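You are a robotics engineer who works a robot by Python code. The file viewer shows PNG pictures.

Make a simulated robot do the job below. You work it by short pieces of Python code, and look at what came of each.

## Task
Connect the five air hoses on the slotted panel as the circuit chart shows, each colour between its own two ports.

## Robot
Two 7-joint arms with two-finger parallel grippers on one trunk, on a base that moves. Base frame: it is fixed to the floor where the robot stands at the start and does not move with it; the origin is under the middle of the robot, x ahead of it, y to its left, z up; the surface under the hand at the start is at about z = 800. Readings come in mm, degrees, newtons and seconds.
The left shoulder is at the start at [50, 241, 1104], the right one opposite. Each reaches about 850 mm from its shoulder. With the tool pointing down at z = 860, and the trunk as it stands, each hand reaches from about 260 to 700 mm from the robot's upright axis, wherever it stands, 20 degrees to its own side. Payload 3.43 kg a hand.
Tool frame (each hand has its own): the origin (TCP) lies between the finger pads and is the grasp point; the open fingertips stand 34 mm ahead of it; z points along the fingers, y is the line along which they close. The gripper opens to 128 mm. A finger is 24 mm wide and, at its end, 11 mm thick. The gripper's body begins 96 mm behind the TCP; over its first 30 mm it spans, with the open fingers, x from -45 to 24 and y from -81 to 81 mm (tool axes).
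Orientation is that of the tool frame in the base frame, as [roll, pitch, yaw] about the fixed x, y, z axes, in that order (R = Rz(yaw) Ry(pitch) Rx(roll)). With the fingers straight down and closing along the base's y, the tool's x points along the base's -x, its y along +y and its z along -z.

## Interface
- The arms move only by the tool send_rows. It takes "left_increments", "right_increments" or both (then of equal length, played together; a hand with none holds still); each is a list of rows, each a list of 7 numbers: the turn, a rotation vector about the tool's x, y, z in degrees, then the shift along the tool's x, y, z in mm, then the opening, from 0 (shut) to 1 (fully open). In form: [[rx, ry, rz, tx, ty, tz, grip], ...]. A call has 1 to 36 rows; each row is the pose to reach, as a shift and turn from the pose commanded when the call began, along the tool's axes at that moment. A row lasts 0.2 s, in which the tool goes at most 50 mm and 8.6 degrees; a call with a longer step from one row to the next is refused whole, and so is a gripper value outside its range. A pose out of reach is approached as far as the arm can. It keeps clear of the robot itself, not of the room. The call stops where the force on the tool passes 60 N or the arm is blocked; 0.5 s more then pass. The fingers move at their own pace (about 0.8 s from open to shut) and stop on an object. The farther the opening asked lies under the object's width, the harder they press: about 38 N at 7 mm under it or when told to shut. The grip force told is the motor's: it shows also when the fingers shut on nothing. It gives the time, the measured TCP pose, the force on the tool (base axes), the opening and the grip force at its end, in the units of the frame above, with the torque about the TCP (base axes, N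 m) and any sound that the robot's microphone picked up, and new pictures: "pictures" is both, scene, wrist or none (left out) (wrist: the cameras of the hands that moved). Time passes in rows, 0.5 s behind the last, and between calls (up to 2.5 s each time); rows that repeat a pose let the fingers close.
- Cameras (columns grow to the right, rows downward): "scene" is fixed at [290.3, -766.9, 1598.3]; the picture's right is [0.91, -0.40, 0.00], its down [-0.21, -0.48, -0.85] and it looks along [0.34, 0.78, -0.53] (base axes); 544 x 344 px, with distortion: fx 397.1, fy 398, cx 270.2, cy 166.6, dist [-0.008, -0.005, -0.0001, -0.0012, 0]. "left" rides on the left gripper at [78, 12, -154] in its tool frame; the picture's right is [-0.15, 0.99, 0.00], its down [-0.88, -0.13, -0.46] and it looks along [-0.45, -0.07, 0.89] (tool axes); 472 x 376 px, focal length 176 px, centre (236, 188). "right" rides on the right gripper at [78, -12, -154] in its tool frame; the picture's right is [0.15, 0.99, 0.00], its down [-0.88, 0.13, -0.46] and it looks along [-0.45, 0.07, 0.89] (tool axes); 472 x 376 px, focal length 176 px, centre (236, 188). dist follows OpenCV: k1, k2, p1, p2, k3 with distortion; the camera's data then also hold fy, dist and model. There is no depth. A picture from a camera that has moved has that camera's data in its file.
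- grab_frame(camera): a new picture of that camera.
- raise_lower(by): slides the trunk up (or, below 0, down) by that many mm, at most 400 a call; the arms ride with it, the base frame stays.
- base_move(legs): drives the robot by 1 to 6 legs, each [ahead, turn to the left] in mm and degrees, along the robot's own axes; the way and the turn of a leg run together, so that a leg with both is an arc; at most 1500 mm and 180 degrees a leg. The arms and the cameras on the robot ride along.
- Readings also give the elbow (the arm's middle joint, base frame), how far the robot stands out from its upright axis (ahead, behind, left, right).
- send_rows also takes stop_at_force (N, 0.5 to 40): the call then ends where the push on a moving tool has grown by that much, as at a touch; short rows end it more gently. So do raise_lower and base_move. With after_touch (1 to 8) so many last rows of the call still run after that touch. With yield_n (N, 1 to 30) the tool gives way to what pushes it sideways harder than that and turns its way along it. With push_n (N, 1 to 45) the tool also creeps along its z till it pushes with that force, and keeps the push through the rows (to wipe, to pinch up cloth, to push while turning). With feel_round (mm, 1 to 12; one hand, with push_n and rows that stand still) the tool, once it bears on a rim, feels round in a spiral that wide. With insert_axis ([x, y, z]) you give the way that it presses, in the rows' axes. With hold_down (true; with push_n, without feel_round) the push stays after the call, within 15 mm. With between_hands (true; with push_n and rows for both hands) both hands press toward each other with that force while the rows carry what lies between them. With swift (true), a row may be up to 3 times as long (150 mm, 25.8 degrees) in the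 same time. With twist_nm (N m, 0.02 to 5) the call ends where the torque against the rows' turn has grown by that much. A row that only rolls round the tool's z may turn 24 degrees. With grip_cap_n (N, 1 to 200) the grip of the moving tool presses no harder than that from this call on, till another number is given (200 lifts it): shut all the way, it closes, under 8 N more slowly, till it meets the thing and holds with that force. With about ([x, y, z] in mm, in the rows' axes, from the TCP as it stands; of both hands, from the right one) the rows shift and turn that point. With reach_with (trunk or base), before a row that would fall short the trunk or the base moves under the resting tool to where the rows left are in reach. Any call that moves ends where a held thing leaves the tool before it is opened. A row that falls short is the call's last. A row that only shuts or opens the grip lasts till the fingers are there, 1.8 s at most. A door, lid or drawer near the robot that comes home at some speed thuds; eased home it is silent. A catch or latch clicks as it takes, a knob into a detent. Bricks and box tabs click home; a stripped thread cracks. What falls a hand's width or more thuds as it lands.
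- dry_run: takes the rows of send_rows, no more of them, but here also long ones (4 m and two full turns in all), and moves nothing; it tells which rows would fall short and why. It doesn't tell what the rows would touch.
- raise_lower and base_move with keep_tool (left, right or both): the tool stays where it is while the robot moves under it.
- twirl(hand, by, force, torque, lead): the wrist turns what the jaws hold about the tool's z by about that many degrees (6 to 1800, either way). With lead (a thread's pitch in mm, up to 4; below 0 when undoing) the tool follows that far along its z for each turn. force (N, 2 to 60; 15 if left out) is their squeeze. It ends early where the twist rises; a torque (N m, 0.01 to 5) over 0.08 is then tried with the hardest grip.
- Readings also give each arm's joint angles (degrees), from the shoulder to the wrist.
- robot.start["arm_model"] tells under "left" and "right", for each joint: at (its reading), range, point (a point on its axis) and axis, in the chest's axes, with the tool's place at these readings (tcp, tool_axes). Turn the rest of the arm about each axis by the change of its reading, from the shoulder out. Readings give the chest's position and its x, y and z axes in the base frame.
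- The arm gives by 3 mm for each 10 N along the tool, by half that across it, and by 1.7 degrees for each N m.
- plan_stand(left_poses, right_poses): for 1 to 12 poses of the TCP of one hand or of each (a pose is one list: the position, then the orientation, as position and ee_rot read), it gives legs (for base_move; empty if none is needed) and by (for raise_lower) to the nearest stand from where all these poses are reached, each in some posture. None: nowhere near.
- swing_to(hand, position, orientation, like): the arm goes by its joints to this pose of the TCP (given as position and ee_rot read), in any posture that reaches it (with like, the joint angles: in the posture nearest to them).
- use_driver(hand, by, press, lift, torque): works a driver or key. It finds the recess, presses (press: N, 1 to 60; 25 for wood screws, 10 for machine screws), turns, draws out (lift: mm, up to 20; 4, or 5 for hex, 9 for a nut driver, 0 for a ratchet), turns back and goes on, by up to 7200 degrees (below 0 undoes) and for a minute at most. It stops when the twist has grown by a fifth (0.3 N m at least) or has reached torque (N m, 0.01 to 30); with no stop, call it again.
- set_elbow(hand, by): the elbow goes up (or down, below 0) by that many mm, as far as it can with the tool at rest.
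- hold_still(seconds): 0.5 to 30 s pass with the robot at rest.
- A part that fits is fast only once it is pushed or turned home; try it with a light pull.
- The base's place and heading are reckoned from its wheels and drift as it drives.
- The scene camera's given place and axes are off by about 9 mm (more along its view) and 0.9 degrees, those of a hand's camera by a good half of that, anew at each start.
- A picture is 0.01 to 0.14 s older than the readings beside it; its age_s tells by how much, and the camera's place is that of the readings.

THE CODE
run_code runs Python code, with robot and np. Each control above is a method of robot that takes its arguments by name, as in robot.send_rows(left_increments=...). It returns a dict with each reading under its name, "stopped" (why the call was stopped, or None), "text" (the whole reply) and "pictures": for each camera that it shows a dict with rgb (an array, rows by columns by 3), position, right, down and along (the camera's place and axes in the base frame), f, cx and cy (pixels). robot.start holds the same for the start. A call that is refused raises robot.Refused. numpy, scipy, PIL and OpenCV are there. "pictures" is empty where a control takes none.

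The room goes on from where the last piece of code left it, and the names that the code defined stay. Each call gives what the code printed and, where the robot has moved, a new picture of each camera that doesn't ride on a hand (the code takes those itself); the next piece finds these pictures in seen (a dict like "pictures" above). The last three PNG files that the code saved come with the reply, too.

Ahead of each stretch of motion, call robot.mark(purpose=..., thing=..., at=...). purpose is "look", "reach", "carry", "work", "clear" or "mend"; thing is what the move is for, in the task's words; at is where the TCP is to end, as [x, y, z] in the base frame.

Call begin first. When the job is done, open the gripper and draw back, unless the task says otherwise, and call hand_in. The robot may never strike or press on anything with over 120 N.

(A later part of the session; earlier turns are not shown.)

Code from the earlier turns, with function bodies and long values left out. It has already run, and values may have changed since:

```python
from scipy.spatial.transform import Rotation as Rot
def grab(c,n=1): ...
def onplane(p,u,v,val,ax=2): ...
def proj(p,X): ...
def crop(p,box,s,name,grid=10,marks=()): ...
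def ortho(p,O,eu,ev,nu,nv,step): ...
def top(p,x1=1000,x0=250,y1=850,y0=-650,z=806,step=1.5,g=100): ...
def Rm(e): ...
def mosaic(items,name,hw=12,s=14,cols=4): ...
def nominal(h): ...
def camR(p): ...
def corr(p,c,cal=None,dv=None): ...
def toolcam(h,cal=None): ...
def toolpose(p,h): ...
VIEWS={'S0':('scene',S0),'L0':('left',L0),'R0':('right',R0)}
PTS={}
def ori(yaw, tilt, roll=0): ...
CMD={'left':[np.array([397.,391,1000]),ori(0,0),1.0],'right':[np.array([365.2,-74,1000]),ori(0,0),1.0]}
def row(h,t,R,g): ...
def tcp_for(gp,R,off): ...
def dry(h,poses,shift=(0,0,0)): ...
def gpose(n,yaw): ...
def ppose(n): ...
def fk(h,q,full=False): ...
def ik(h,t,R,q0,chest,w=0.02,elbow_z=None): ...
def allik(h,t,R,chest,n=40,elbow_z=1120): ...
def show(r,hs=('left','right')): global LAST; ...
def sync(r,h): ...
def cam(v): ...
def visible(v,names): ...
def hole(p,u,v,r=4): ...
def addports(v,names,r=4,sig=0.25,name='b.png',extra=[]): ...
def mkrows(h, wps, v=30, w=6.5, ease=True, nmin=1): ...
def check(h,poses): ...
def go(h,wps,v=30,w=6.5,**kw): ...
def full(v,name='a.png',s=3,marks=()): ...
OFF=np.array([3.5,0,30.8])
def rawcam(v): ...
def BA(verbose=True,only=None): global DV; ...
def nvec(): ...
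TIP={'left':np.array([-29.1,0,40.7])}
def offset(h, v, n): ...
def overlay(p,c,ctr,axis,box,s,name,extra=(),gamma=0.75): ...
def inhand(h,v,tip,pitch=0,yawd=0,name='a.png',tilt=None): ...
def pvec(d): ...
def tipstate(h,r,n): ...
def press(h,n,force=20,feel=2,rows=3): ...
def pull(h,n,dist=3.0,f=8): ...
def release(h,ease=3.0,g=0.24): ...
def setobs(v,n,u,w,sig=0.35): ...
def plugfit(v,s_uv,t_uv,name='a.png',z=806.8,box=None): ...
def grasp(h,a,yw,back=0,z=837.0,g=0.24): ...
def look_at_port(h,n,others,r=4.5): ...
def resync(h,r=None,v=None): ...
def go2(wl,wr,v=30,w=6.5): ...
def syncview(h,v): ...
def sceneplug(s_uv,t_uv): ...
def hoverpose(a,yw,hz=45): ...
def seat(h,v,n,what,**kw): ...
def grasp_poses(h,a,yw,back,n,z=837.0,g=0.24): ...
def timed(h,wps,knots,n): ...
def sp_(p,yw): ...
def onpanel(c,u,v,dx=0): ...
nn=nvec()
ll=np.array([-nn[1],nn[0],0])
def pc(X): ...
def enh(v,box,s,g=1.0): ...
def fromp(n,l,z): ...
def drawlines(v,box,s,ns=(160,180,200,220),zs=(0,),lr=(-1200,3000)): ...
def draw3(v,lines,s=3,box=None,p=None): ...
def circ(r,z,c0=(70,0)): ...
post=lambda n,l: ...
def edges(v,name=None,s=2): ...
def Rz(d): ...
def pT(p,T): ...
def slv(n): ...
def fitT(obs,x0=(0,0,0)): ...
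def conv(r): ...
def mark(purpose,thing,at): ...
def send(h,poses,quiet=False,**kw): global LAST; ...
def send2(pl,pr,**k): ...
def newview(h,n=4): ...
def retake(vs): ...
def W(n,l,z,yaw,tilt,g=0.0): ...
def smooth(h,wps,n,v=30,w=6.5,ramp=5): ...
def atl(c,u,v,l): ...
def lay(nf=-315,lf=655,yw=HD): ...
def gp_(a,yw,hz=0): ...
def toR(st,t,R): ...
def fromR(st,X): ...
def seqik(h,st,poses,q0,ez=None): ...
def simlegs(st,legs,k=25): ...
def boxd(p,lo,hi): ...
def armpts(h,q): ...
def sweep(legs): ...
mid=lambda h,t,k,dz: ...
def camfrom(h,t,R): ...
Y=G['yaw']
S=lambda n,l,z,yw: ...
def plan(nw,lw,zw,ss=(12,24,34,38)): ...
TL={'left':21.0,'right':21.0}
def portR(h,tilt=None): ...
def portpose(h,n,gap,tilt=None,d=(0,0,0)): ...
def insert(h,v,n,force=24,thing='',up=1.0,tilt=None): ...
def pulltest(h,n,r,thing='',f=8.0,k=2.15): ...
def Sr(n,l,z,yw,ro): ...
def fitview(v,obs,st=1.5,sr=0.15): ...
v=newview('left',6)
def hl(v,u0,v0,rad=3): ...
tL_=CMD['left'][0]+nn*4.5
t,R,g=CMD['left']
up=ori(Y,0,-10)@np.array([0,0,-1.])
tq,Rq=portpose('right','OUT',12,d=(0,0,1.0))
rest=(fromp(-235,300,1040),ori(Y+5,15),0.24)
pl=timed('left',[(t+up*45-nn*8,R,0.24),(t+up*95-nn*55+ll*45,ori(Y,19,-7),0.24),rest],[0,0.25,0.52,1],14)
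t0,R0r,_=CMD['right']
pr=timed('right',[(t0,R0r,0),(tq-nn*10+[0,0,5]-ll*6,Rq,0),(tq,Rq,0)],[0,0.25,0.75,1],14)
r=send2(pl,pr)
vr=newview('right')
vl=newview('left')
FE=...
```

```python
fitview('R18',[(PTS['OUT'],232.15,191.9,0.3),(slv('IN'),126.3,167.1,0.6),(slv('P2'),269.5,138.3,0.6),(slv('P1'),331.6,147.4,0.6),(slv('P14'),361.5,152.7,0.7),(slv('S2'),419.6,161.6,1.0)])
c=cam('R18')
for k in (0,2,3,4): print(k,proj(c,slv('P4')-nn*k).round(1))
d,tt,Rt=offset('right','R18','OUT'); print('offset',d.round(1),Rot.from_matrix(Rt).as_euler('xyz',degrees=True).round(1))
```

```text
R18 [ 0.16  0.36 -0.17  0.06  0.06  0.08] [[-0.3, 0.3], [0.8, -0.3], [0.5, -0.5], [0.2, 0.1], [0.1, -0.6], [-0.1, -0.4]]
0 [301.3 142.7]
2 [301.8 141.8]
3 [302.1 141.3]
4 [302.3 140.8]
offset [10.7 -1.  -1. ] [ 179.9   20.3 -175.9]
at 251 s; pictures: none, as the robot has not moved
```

```python
r=seat('right','R18','OUT','red hose plug @ cylinder OUT',up=0.8,force=32)
v=newview('right'); print(v); crop(VIEWS[v][1],(100,110,380,230),5,'a.png',grid=10)
vl=newview('left'); print(vl); crop(VIEWS[vl][1],(0,170,200,270),8,'b.png',grid=10)
```

```text
t 254.4 stopped None
  right [677.5, -19.1, 1006.6] [-179.6, 19.3, -175.72] F [-19.0, -2.1, 5.2] T [-0.01, 0.5, 0.01] open 12.1 38.2 q [116.5, 43.1, -106.1, 90.3, -85.1, 79.5, -132.5] el [394.6, -244.7, 1208.7]
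   right joints allow a turn about the tool's z of : [300.0, -40.0]
   heard : snap
  err [-10.6  -0.7   3. ] [-0.5  1.2  0.1] rows 13 panel coords tcp [ -82.  -13. 1007.] elbow [-380. -218. 1209.]
  tip depth,left,up [10.8 -0.   3. ]  F in,left,up [-19.1  -0.7   5.2]
t 255.7 stopped None
  right [676.2, -18.3, 1004.4] [-180.0, 21.4, -175.82] F [8.1, 2.2, -0.3] T [0.07, -0.15, 0.07] open 12.0 37.8 q [117.7, 44.8, -107.5, 94.0, -86.7, 77.2, -130.4] el [390.0, -251.0, 1212.0]
   left_mean force : [0.08, 0.0, -0.25]
   right_mean force : [6.0, 2.39, 1.71]
   right joints allow a turn about the tool's z of : [300.0, -40.0]
  err [1.1 1.1 0.8] [ 0.1 -0.9  0.1] rows 6 panel coords tcp [ -83.  -12. 1004.] elbow [-385. -224. 1212.]
  tip depth,left,up [10.6  1.1  2.3]  F in,left,up [ 8.2  1.6 -0.3]
R19
L56
at 256 s; pictures: scene, a.png, b.png
```

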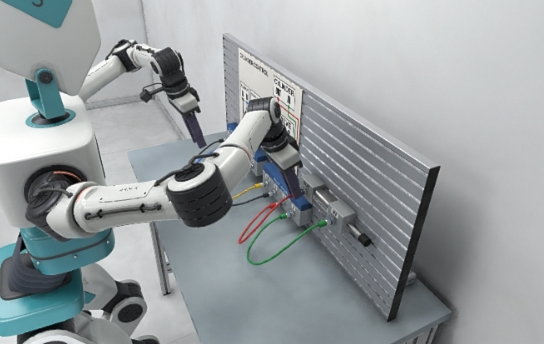

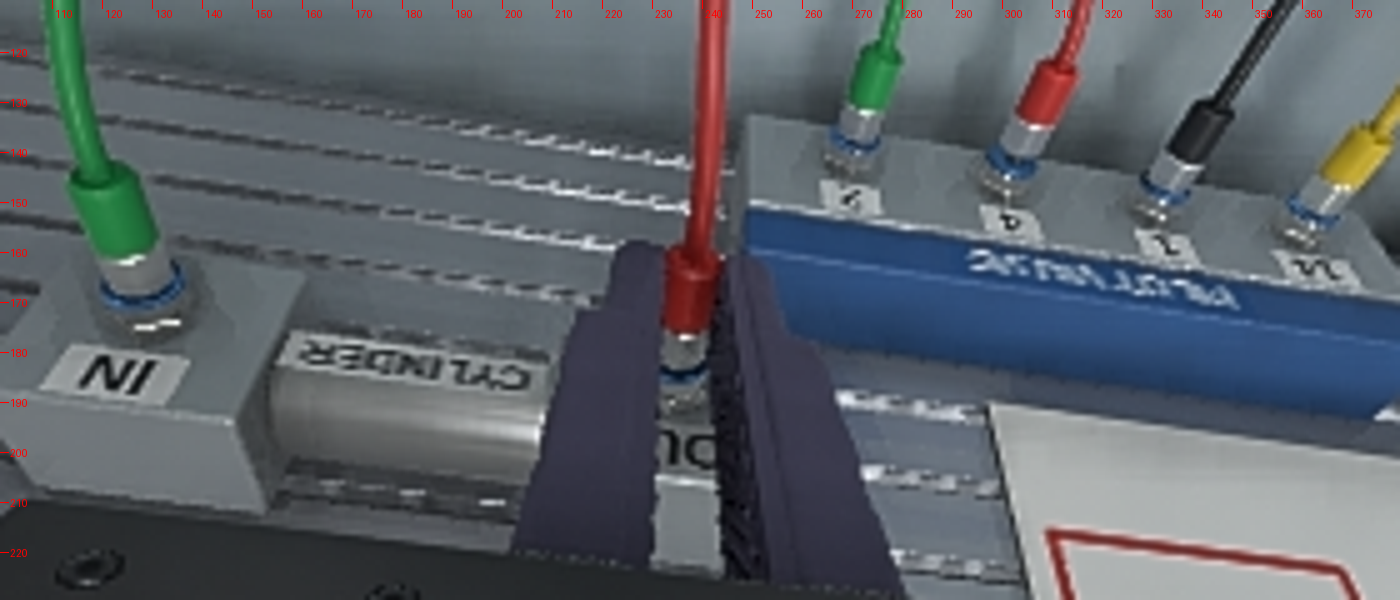

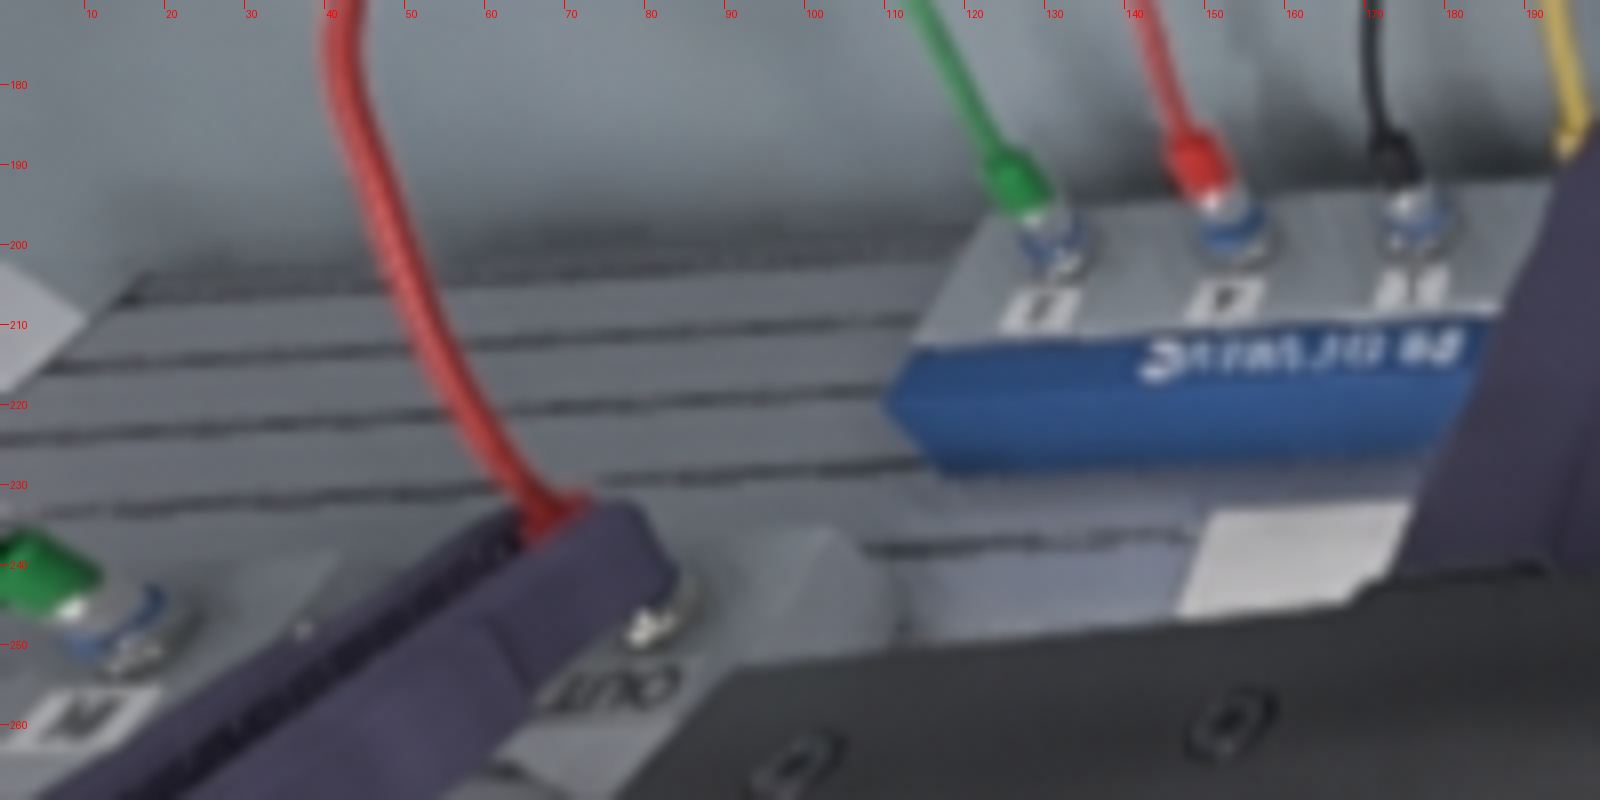

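```python
t,R,g=CMD['right']; t=t+nn*2.7
mark('clear','let go of the red hose at cylinder OUT',t)
r=release('right',2.7); show(r,('right',)); resync('right',r)
t,R,g=CMD['right']
a4=slv('P4')-nn*3.7
Rg=ori(Y,20); th=tcp_for(a4-nn*8+[0,0,40],Rg,OFF)
mark('mend','red hose plug at pilot valve port 4, not latched: grip it again',th)
r=go('right',[(t+[0,0,30]-nn*6,R,0.24),(t+[0,0,22]-nn*14+ll*62,Rg,0.24),(th+[0,0,40]-nn*4-ll*4,Rg,0.24),(th,Rg,0.24)],v=26)
v=newview('right'); print(v); c=cam(v)
full(v,'a.png',s=3)
crop(VIEWS[v][1],(180,125,340,200),10,'b.png',grid=10,marks=[proj(c,slv(k)) for k in('P1','P2','P14')]+[proj(c,a4)])
print([(k,proj(c,slv(k)).round(1)) for k in('P2','P4','P1','P14','S2','OUT')],proj(c,a4))
```

```text
t 257.0 stopped None
  right [675.0, -19.3, 1004.2] [-179.7, 20.6, -175.62] F [-0.8, 0.7, -0.2] T [0.01, -0.06, -0.03] open 30.4 0.1 q [117.5, 44.4, -107.5, 93.4, -86.2, 77.7, -130.8] el [394.0, -247.4, 1211.5]
   left_mean force : [-0.07, -0.01, 0.26]
   right_mean force : [-0.01, -0.05, 0.17]
   right joints allow a turn about the tool's z of : [300.0, -40.0]
t 259.5 stopped None
  right [660.5, 93.9, 929.5] [-180.0, 20.2, -176.32] F [-0.3, 1.0, 0.0] T [-0.01, -0.01, -0.01] open 30.4 0.0 q [109.7, 29.2, -108.9, 93.6, -92.1, 71.5, -113.1] el [440.5, -173.9, 1197.1]
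   right joints allow a turn about the tool's z of : [280.0, -50.0]
  err [1.1 1.6 0.1] [ 0.  -0.2 -0.4] rows 10 panel coords tcp [-91. 101. 930.] elbow [-329. -151. 1197.]
R20
[('P2', array([195.7, 147. ])), ('P4', array([237.3, 152.9])), ('P1', array([277.5, 158.6])), ('P14', array([316.6, 164. ])), ('S2', array([392.3, 174.7])), ('OUT', array([104.4, 214.7]))] [237.69683642 150.64456742]
at 259 s; pictures: scene, a.png, b.png
```

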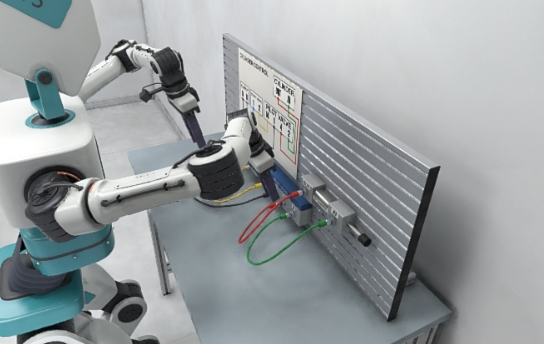

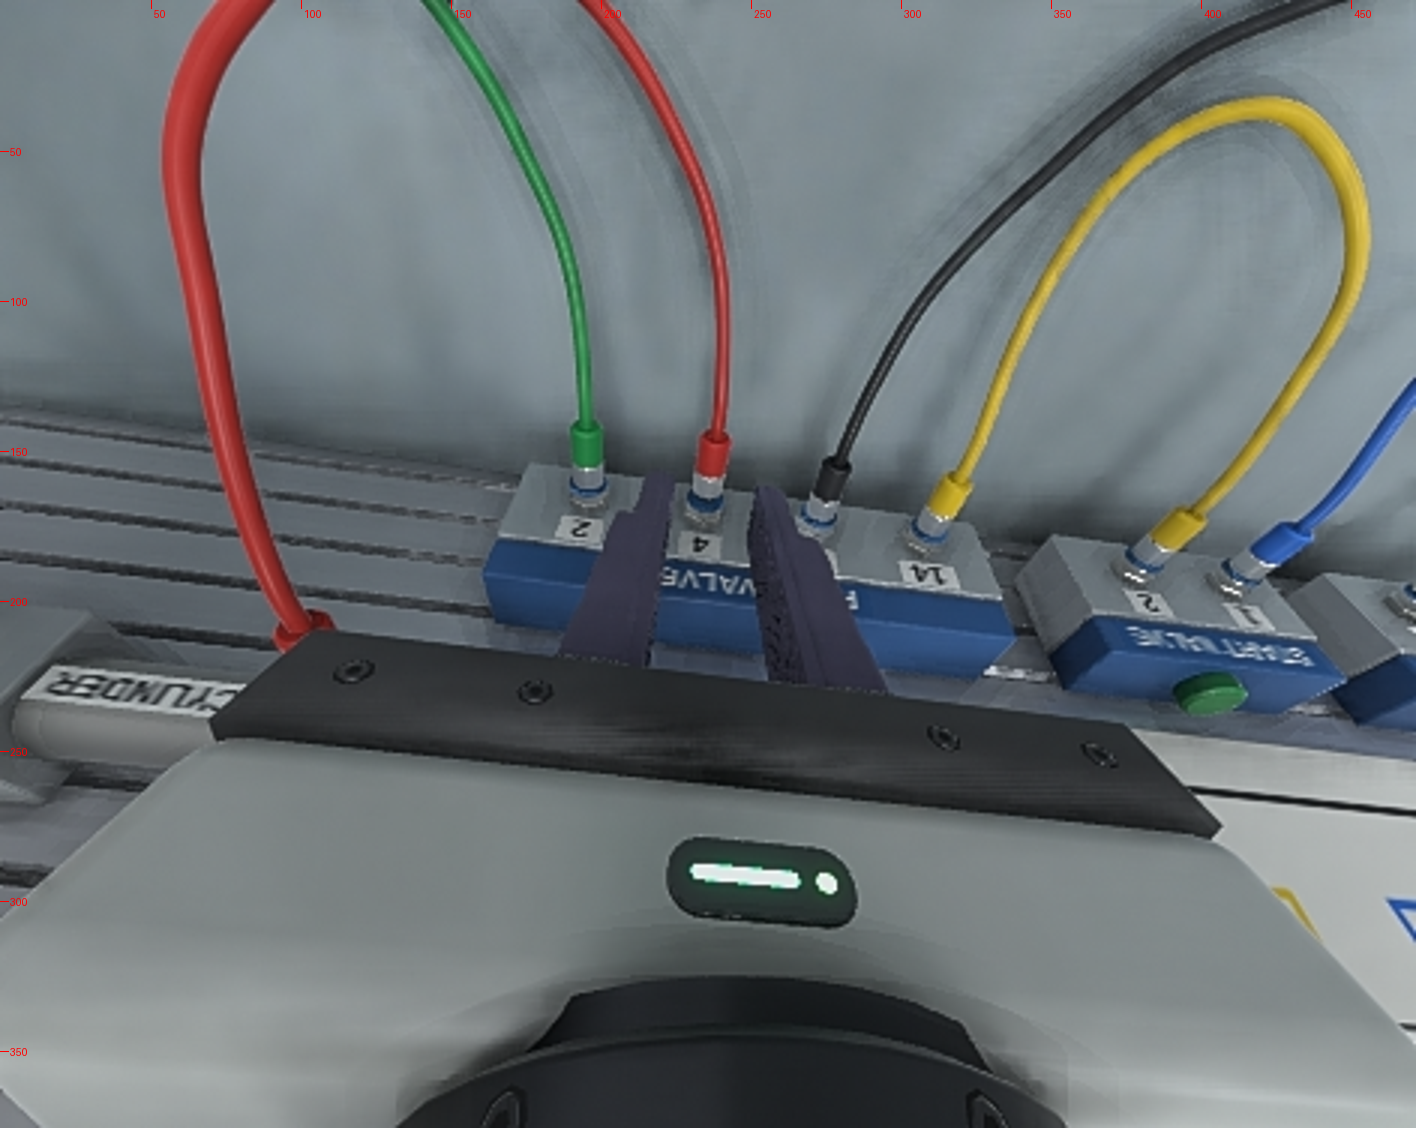

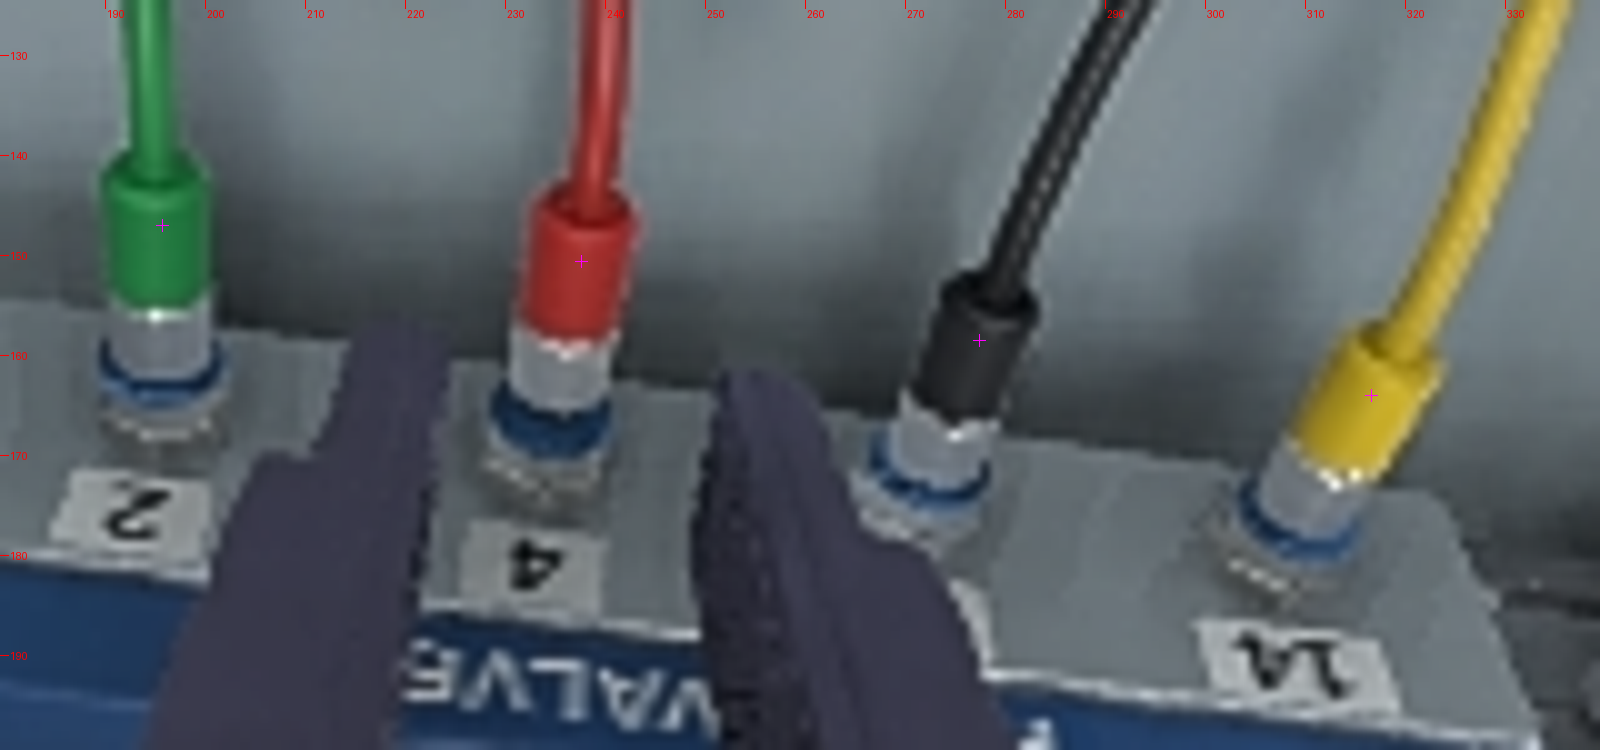

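```python
fitview('R20',[(slv('P2'),195.2,147.3,0.5),(slv('P1'),277.2,159.0,0.5),(slv('P14'),316.2,164.7,0.6),(slv('S2'),392.3,176.0,1.5)],st=1.0)
c=cam('R20'); a4=onplane(c,237.3,150.8,PTS['P4'][2]); print(np.round([(a4-slv('P4'))@nn,(a4-slv('P4'))@ll],1))
old=CMD['right'][0].copy(); syncview('right','R20'); print((CMD['right'][0]-old).round(1))
CMD['right'][0][2]=(CMD['right'][0][2]+old[2]+929.5)/3
tg=tcp_for(a4-nn*1.0,Rg,OFF); tg[2]=PTS['P4'][2]+30.2-0.5
ps=mkrows('right',[(tg+[0,0,16]-3*nn,Rg,0.24),(tg,Rg,0.24)],v=14)+[(tg,Rg,0.24),(tg,Rg,0.0)]
assert check('right',ps)
mark('mend','red hose plug at pilot valve port 4: grip it again',tg)
r=send('right',ps); TIP['right']=np.array([-30.,0,40.3]); tipstate('right',r,'P4')
v=newview('right'); print(v); inhand('right',v,TIP['right'],name='a.png'); crop(VIEWS[v][1],(170,140,310,215),10,'b.png',grid=10)
```

```text
R20 [-0.23  0.31 -0.44 -0.01  0.04  0.05] [[0.2, 0.1], [-0.0, 0.0], [0.1, -0.2], [-0.4, -0.8]]
[-4.1 -0.1]
[ 1.   0.9 -0.3]
t 261.4 stopped None
  right [665.5, 92.5, 888.7] [180.0, 19.6, -175.82] F [0.2, 1.2, -0.6] T [-0.02, 0.0, 0.04] open 12.5 38.3 q [106.8, 28.3, -112.2, 92.5, -94.0, 67.1, -113.0] el [444.1, -170.7, 1180.5]
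   left_mean force : [0.18, 0.16, -0.11]
   right_mean force : [-0.02, 0.21, 0.11]
   right joints allow a turn about the tool's z of : [290.0, -60.0]
  err [-0.5 -0.1 -0.3] [-0.   0.4  0.1] rows 7 panel coords tcp [-86.  99. 889.] elbow [-325. -148. 1180.]
  tip depth,left,up [ 7.6 -0.1  1.5]  F in,left,up [ 0.3  1.2 -0.6]
R21
at 261 s; pictures: scene, a.png, b.png
```

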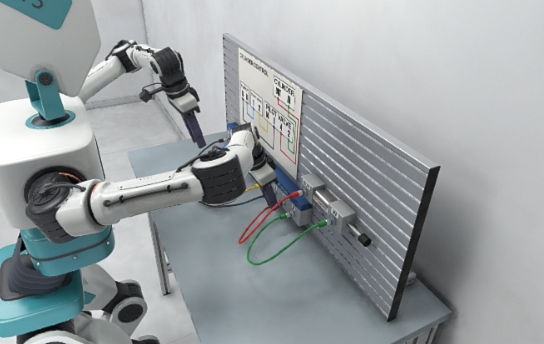

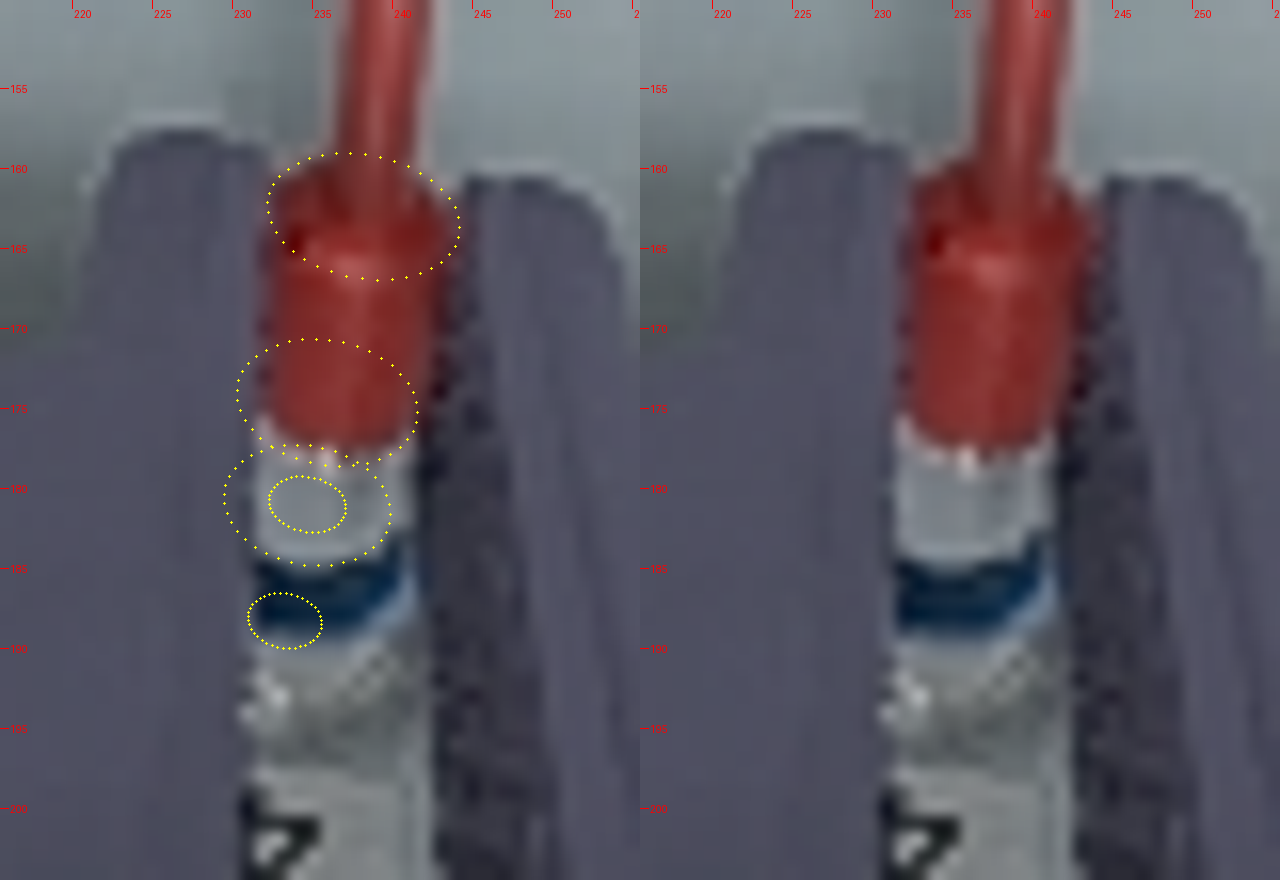

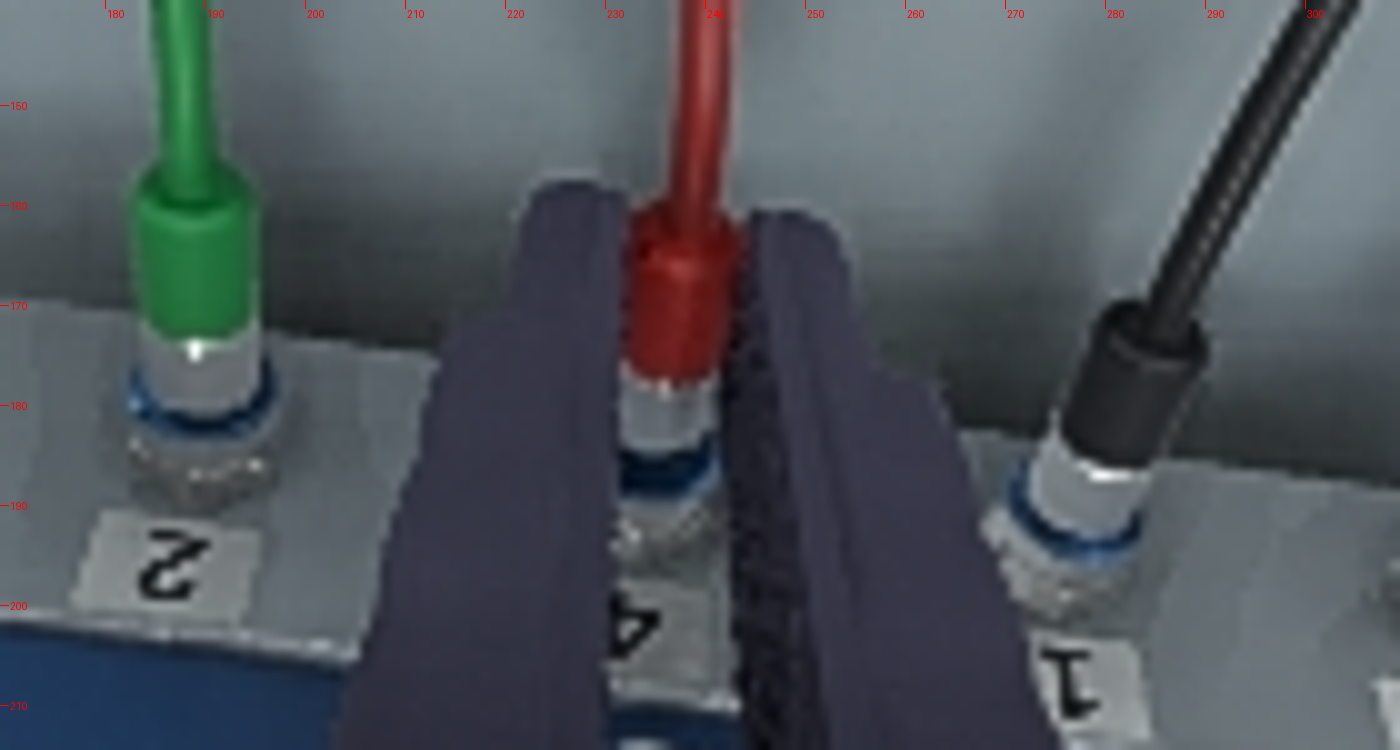

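```python
t4,R4,_=CMD['right']; t4=t4.copy()
mark('mend','draw the unlatched red plug clear of pilot valve port 4',t4-nn*20)
r=send('right',[(t4-nn*s,R4,0) for s in (2.5,7,12,17,20)],stop_at_force=15); tipstate('right',r,'P4')
v=newview('right'); print(v); inhand('right',v,TIP['right'],name='a.png'); crop(VIEWS[v][1],(170,145,310,220),10,'b.png',grid=10)
print([(k,proj(cam(v),slv(k)).round(1)) for k in('P2','P1','P14')],proj(cam(v),PTS['P4']))
```

```text
t 262.9 stopped None
  right [646.6, 90.3, 890.8] [180.0, 19.6, -175.82] F [-0.1, 0.1, -1.1] T [0.0, 0.02, -0.02] open 12.5 38.2 q [107.9, 30.0, -112.4, 97.5, -95.1, 67.7, -109.5] el [440.2, -182.0, 1182.9]
   right joints allow a turn about the tool's z of : [280.0, -60.0]
  err [ 0.5 -0.9  1.8] [-0.   0.4  0.1] rows 5 panel coords tcp [-105.   98.  891.] elbow [-330. -159. 1183.]
  tip depth,left,up [-11.4  -1.    3.6]  F in,left,up [-0.1  0.1 -1.1]
R22
[('P2', array([191.2, 175.5])), ('P1', array([278.7, 187.6])), ('P14', array([320.3, 193.2]))] [233.5909173  192.61591785]
at 263 s; pictures: scene, a.png, b.png
```

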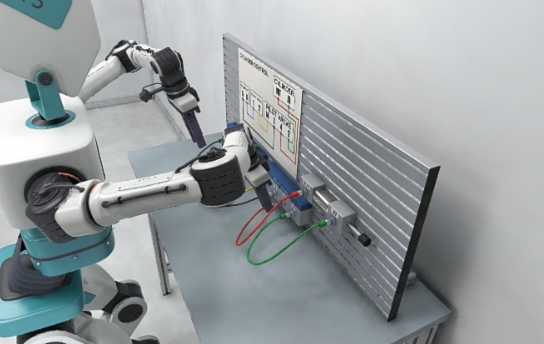

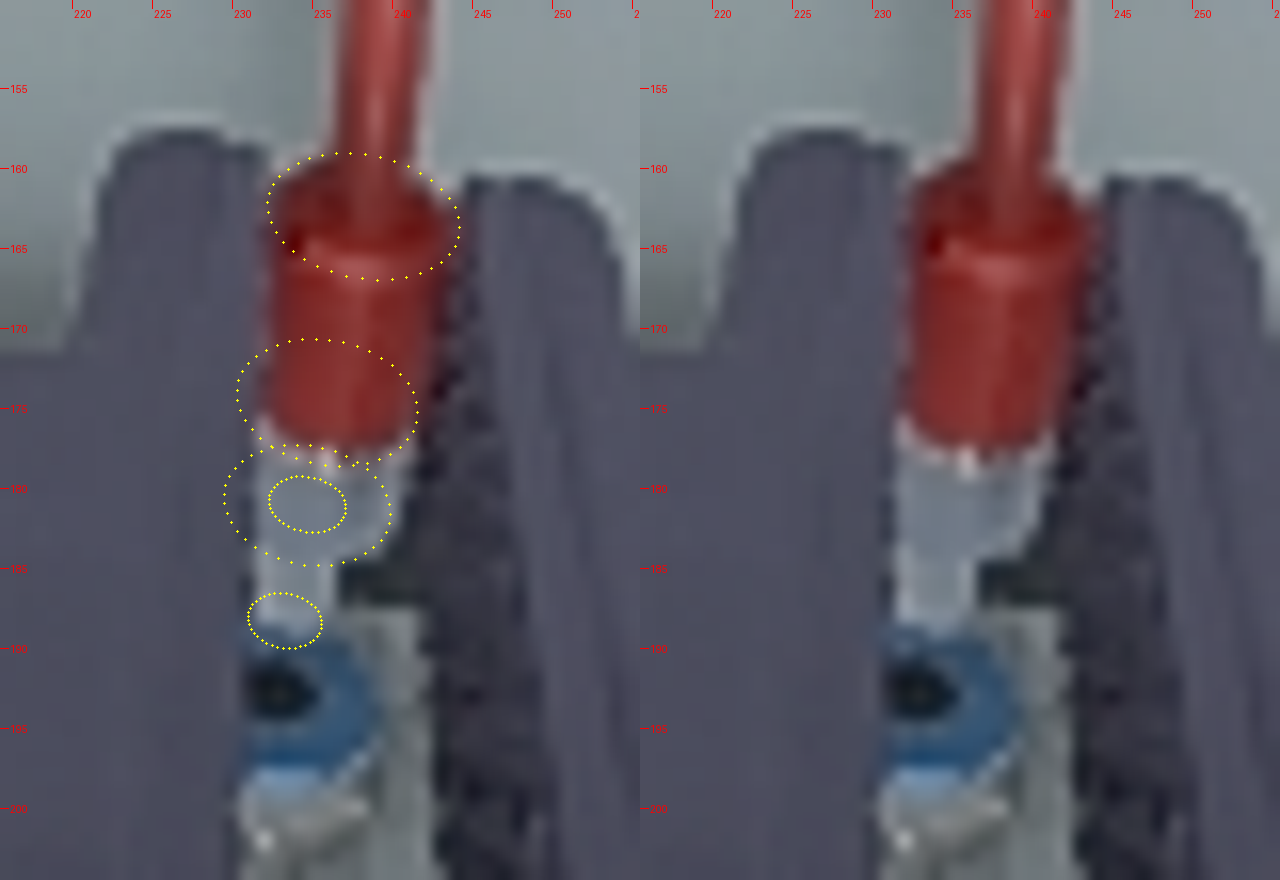

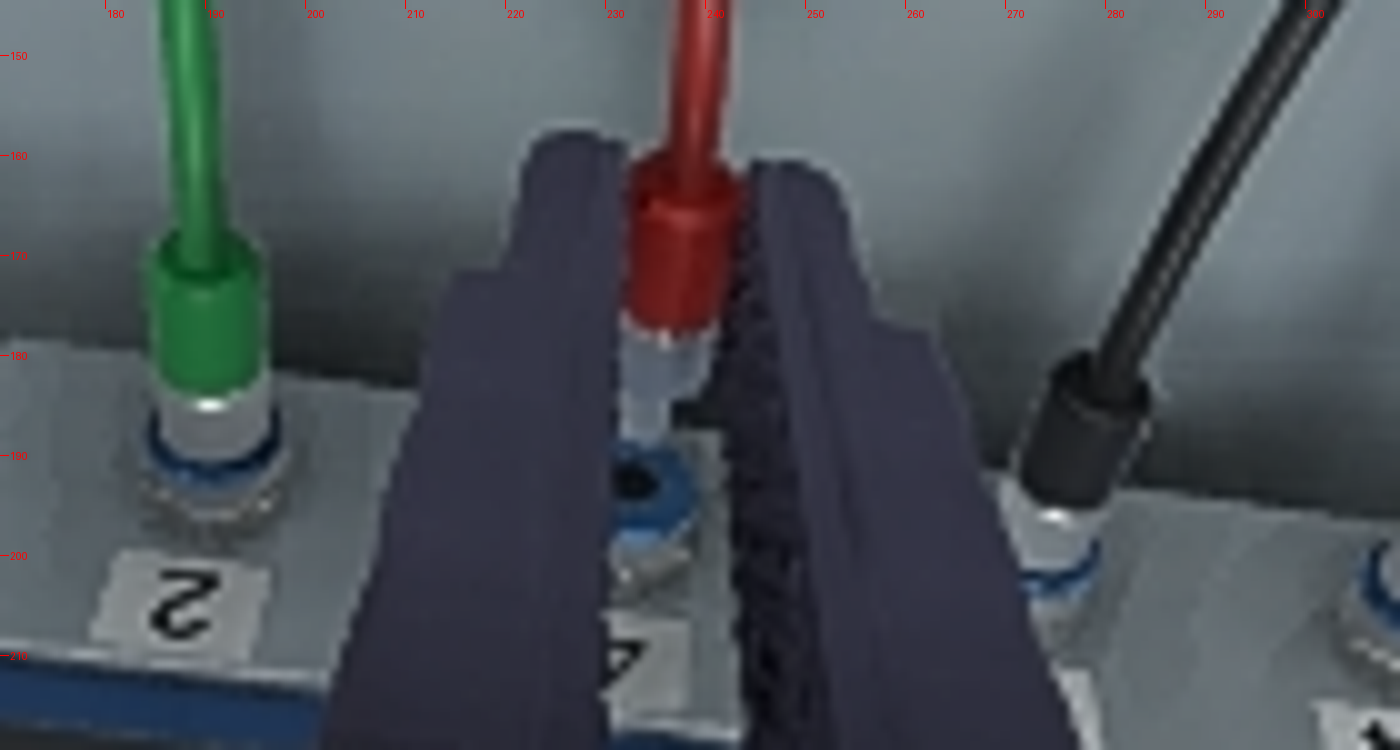

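```python
mark('work','red hose plug into pilot valve port 4',t4+nn*5)
ps=[(t4+nn*s,R4,0) for s in [-16,-12]+list(np.linspace(-9,16,11))]; assert check('right',ps)
r=send('right',ps,stop_at_force=35); tipstate('right',r,'P4')
if 'snap' in str(r.get('heard')):
    r=pulltest('right','P4',r,'light pull: red hose plug at pilot valve port 4',f=7,k=2.0)
v=newview('right'); print(v); crop(VIEWS[v][1],(170,140,310,215),10,'a.png',grid=10)
```

```text
t 265.8 stopped None
  right [670.6, 92.0, 889.7] [-179.9, 18.3, -175.62] F [-21.0, -3.2, 2.7] T [-0.05, 0.41, 0.01] open 12.4 37.7 q [105.8, 27.2, -111.3, 88.9, -92.0, 68.1, -116.1] el [447.2, -165.2, 1178.5]
   right joints allow a turn about the tool's z of : [290.0, -50.0]
   heard : snap
  err [-11.4  -1.8   0.7] [-0.2  1.7  0.3] rows 13 panel coords tcp [-81.  98. 890.] elbow [-322. -143. 1178.]
  tip depth,left,up [12.  -0.9  1.6]  F in,left,up [-21.2  -1.7   2.7]
t 267.0 stopped None
  right [671.4, 92.7, 888.7] [179.9, 19.8, -175.72] F [2.4, 3.2, 0.3] T [0.04, -0.02, 0.09] open 12.4 38.1 q [106.2, 28.2, -111.6, 91.5, -94.3, 67.2, -113.7] el [446.0, -169.8, 1178.5]
   left_mean force : [-0.2, 0.06, 0.05]
   right_mean force : [2.69, 1.44, -0.01]
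   right joints allow a turn about the tool's z of : [290.0, -50.0]
  err [ 3.5 -0.1 -0.3] [0.1 0.2 0.3] rows 6 panel coords tcp [-80.  99. 889.] elbow [-324. -147. 1178.]
  tip depth,left,up [13.6 -0.2  1.6]  F in,left,up [2.6 3.  0.3]
R23
at 267 s; pictures: scene, a.png
```

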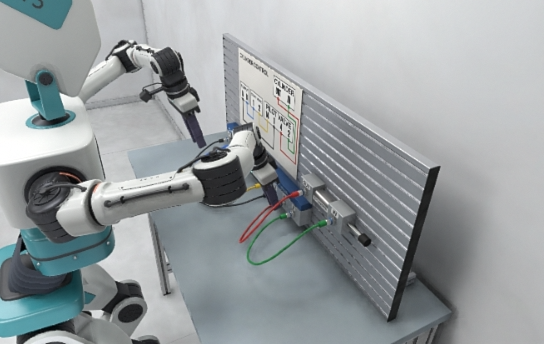

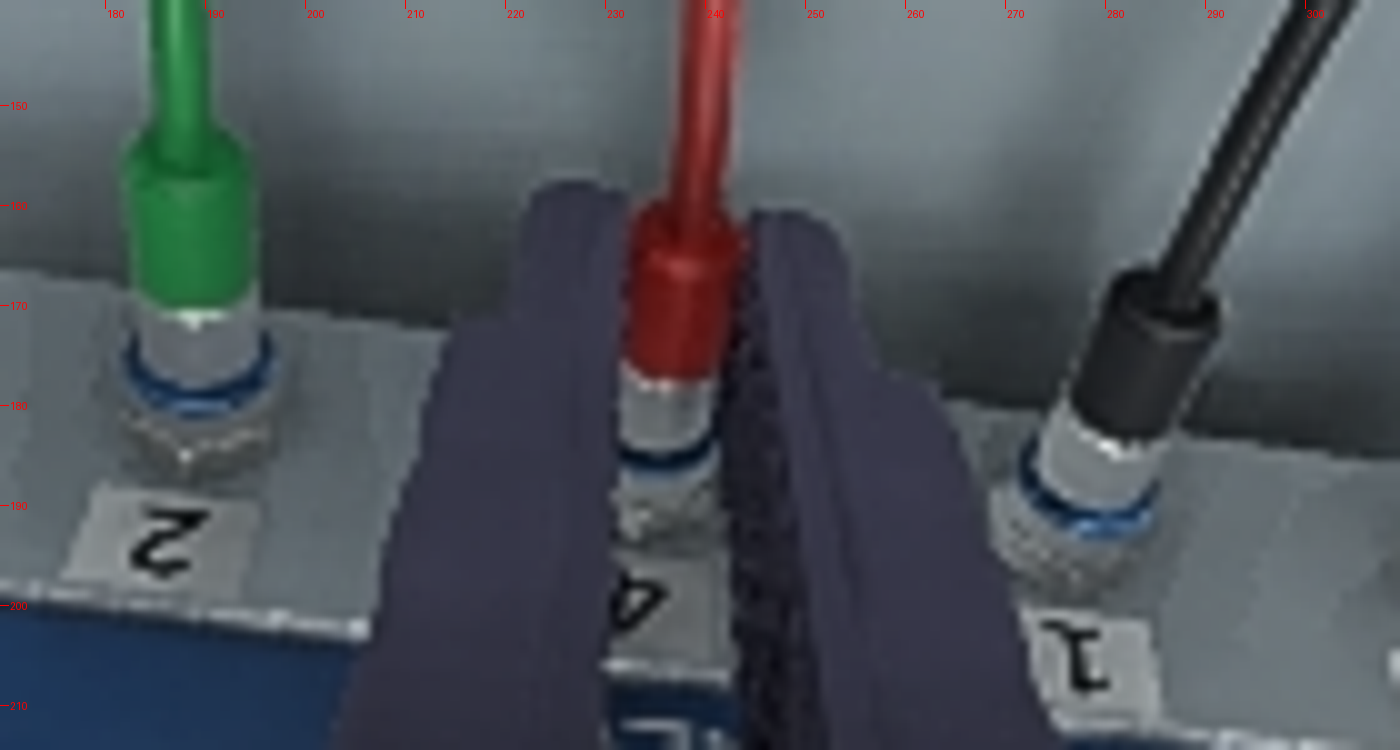

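```python
t,R,g=CMD['right']
r=send('right',[(t-nn*s,R,g) for s in (1.5,2.8,2.8,2.8)]); tipstate('right',r,'P4')
v=newview('right'); print(v); crop(VIEWS[v][1],(170,140,310,215),10,'a.png',grid=10)
```

```text
t 267.9 stopped None
  right [671.0, 92.6, 888.4] [179.7, 20.2, -175.82] F [8.3, 3.6, 0.4] T [0.09, -0.17, 0.11] open 12.4 38.2 q [106.3, 28.6, -111.7, 92.3, -94.9, 66.9, -113.1] el [445.2, -174.7, 1174.5]
   left_mean force : [-0.07, -0.3, 0.3]
   right_mean force : [8.35, 3.84, 0.2]
   right joints allow a turn about the tool's z of : [290.0, -60.0]
  err [ 5.9  0.  -0.6] [ 0.3 -0.2  0.2] rows 4 panel coords tcp [-81.  99. 888.] elbow [-325. -152. 1174.]
  tip depth,left,up [13.4 -0.2  1.6]  F in,left,up [8.5 3.  0.4]
R24
at 268 s; pictures: scene, a.png
```

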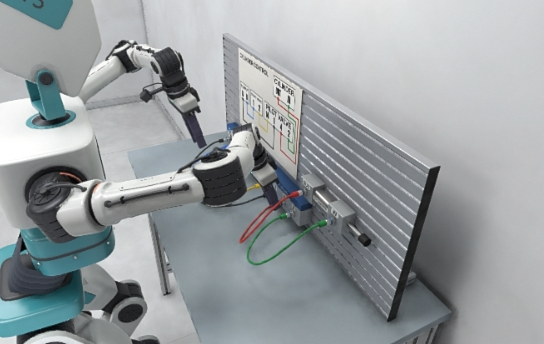

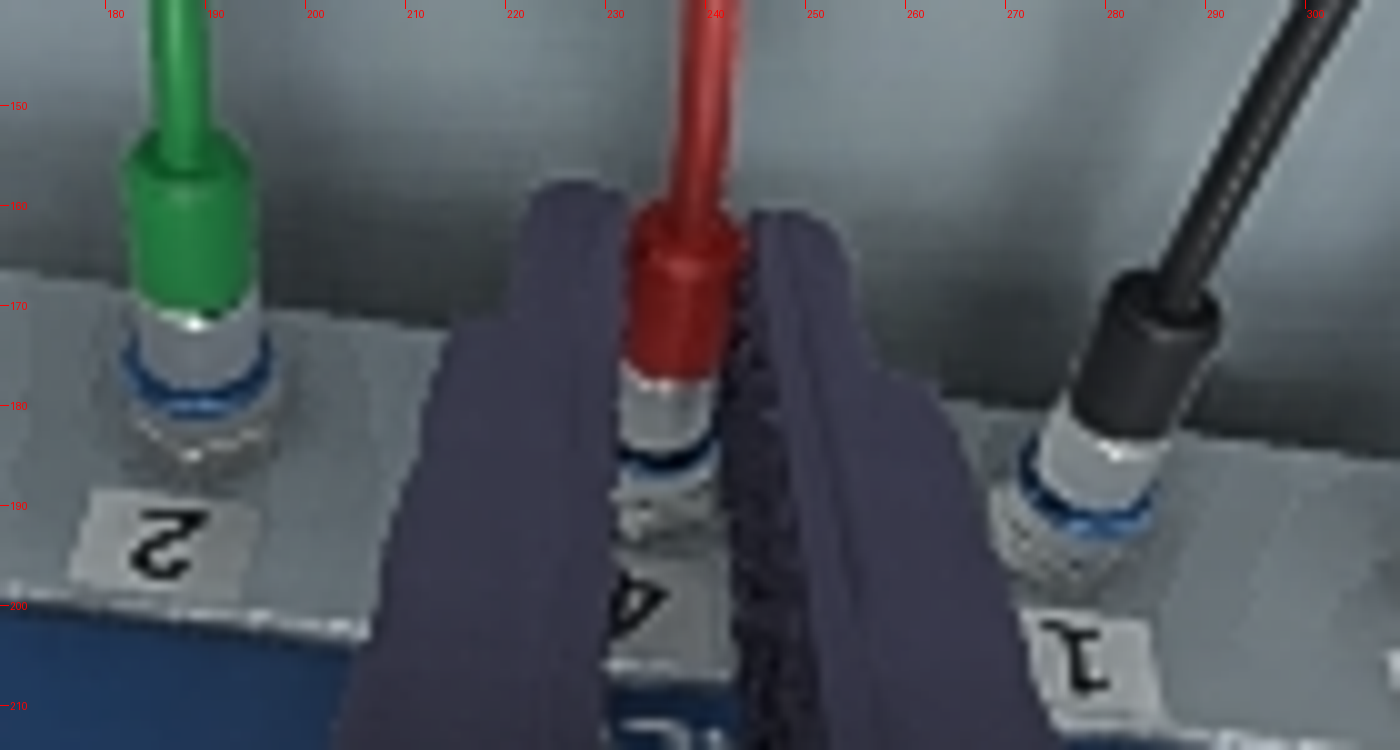

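```python
t,R,g=CMD['right']; t=t+nn*4.0
fin=(fromp(-235,0,1125),ori(Y,42),0.5)
mark('clear','let go of the red hose and draw back',fin[0])
r=release('right',4.0); t,R,g=CMD['right']
r=go('right',[(t+[0,0,42]-nn*8,R,0.24),(t+[0,0,150]-nn*50-ll*8,ori(Y,28),0.3),fin],v=30)
vr=newview('right',6); vl=newview('left',6); print(vr,vl)
crop(VIEWS[vr][1],(130,60,460,200),5,'a.png',grid=20)
crop(VIEWS[vl][1],(0,70,380,290),4,'b.png',grid=20)
sp=grab('scene',6); crop(sp,(170,30,400,280),6,'c.png',grid=20)
```

```text
t 272.5 stopped None
  right [524.1, -18.4, 1127.1] [179.8, 41.8, -175.92] F [-0.4, 0.5, 0.1] T [0.02, 0.0, 0.0] open 66.8 0.0 q [140.2, 60.4, -97.7, 131.8, -87.4, 87.9, -107.7] el [300.0, -314.4, 1234.2]
   right joints allow a turn about the tool's z of : [280.0, -60.0]
  err [ 0.2 -1.8  2.1] [0.1 0.2 0.2] rows 13 panel coords tcp [-235.   -2. 1127.] elbow [-479. -281. 1234.]
R25 L57
at 273 s; pictures: scene, a.png, b.png, c.png
```

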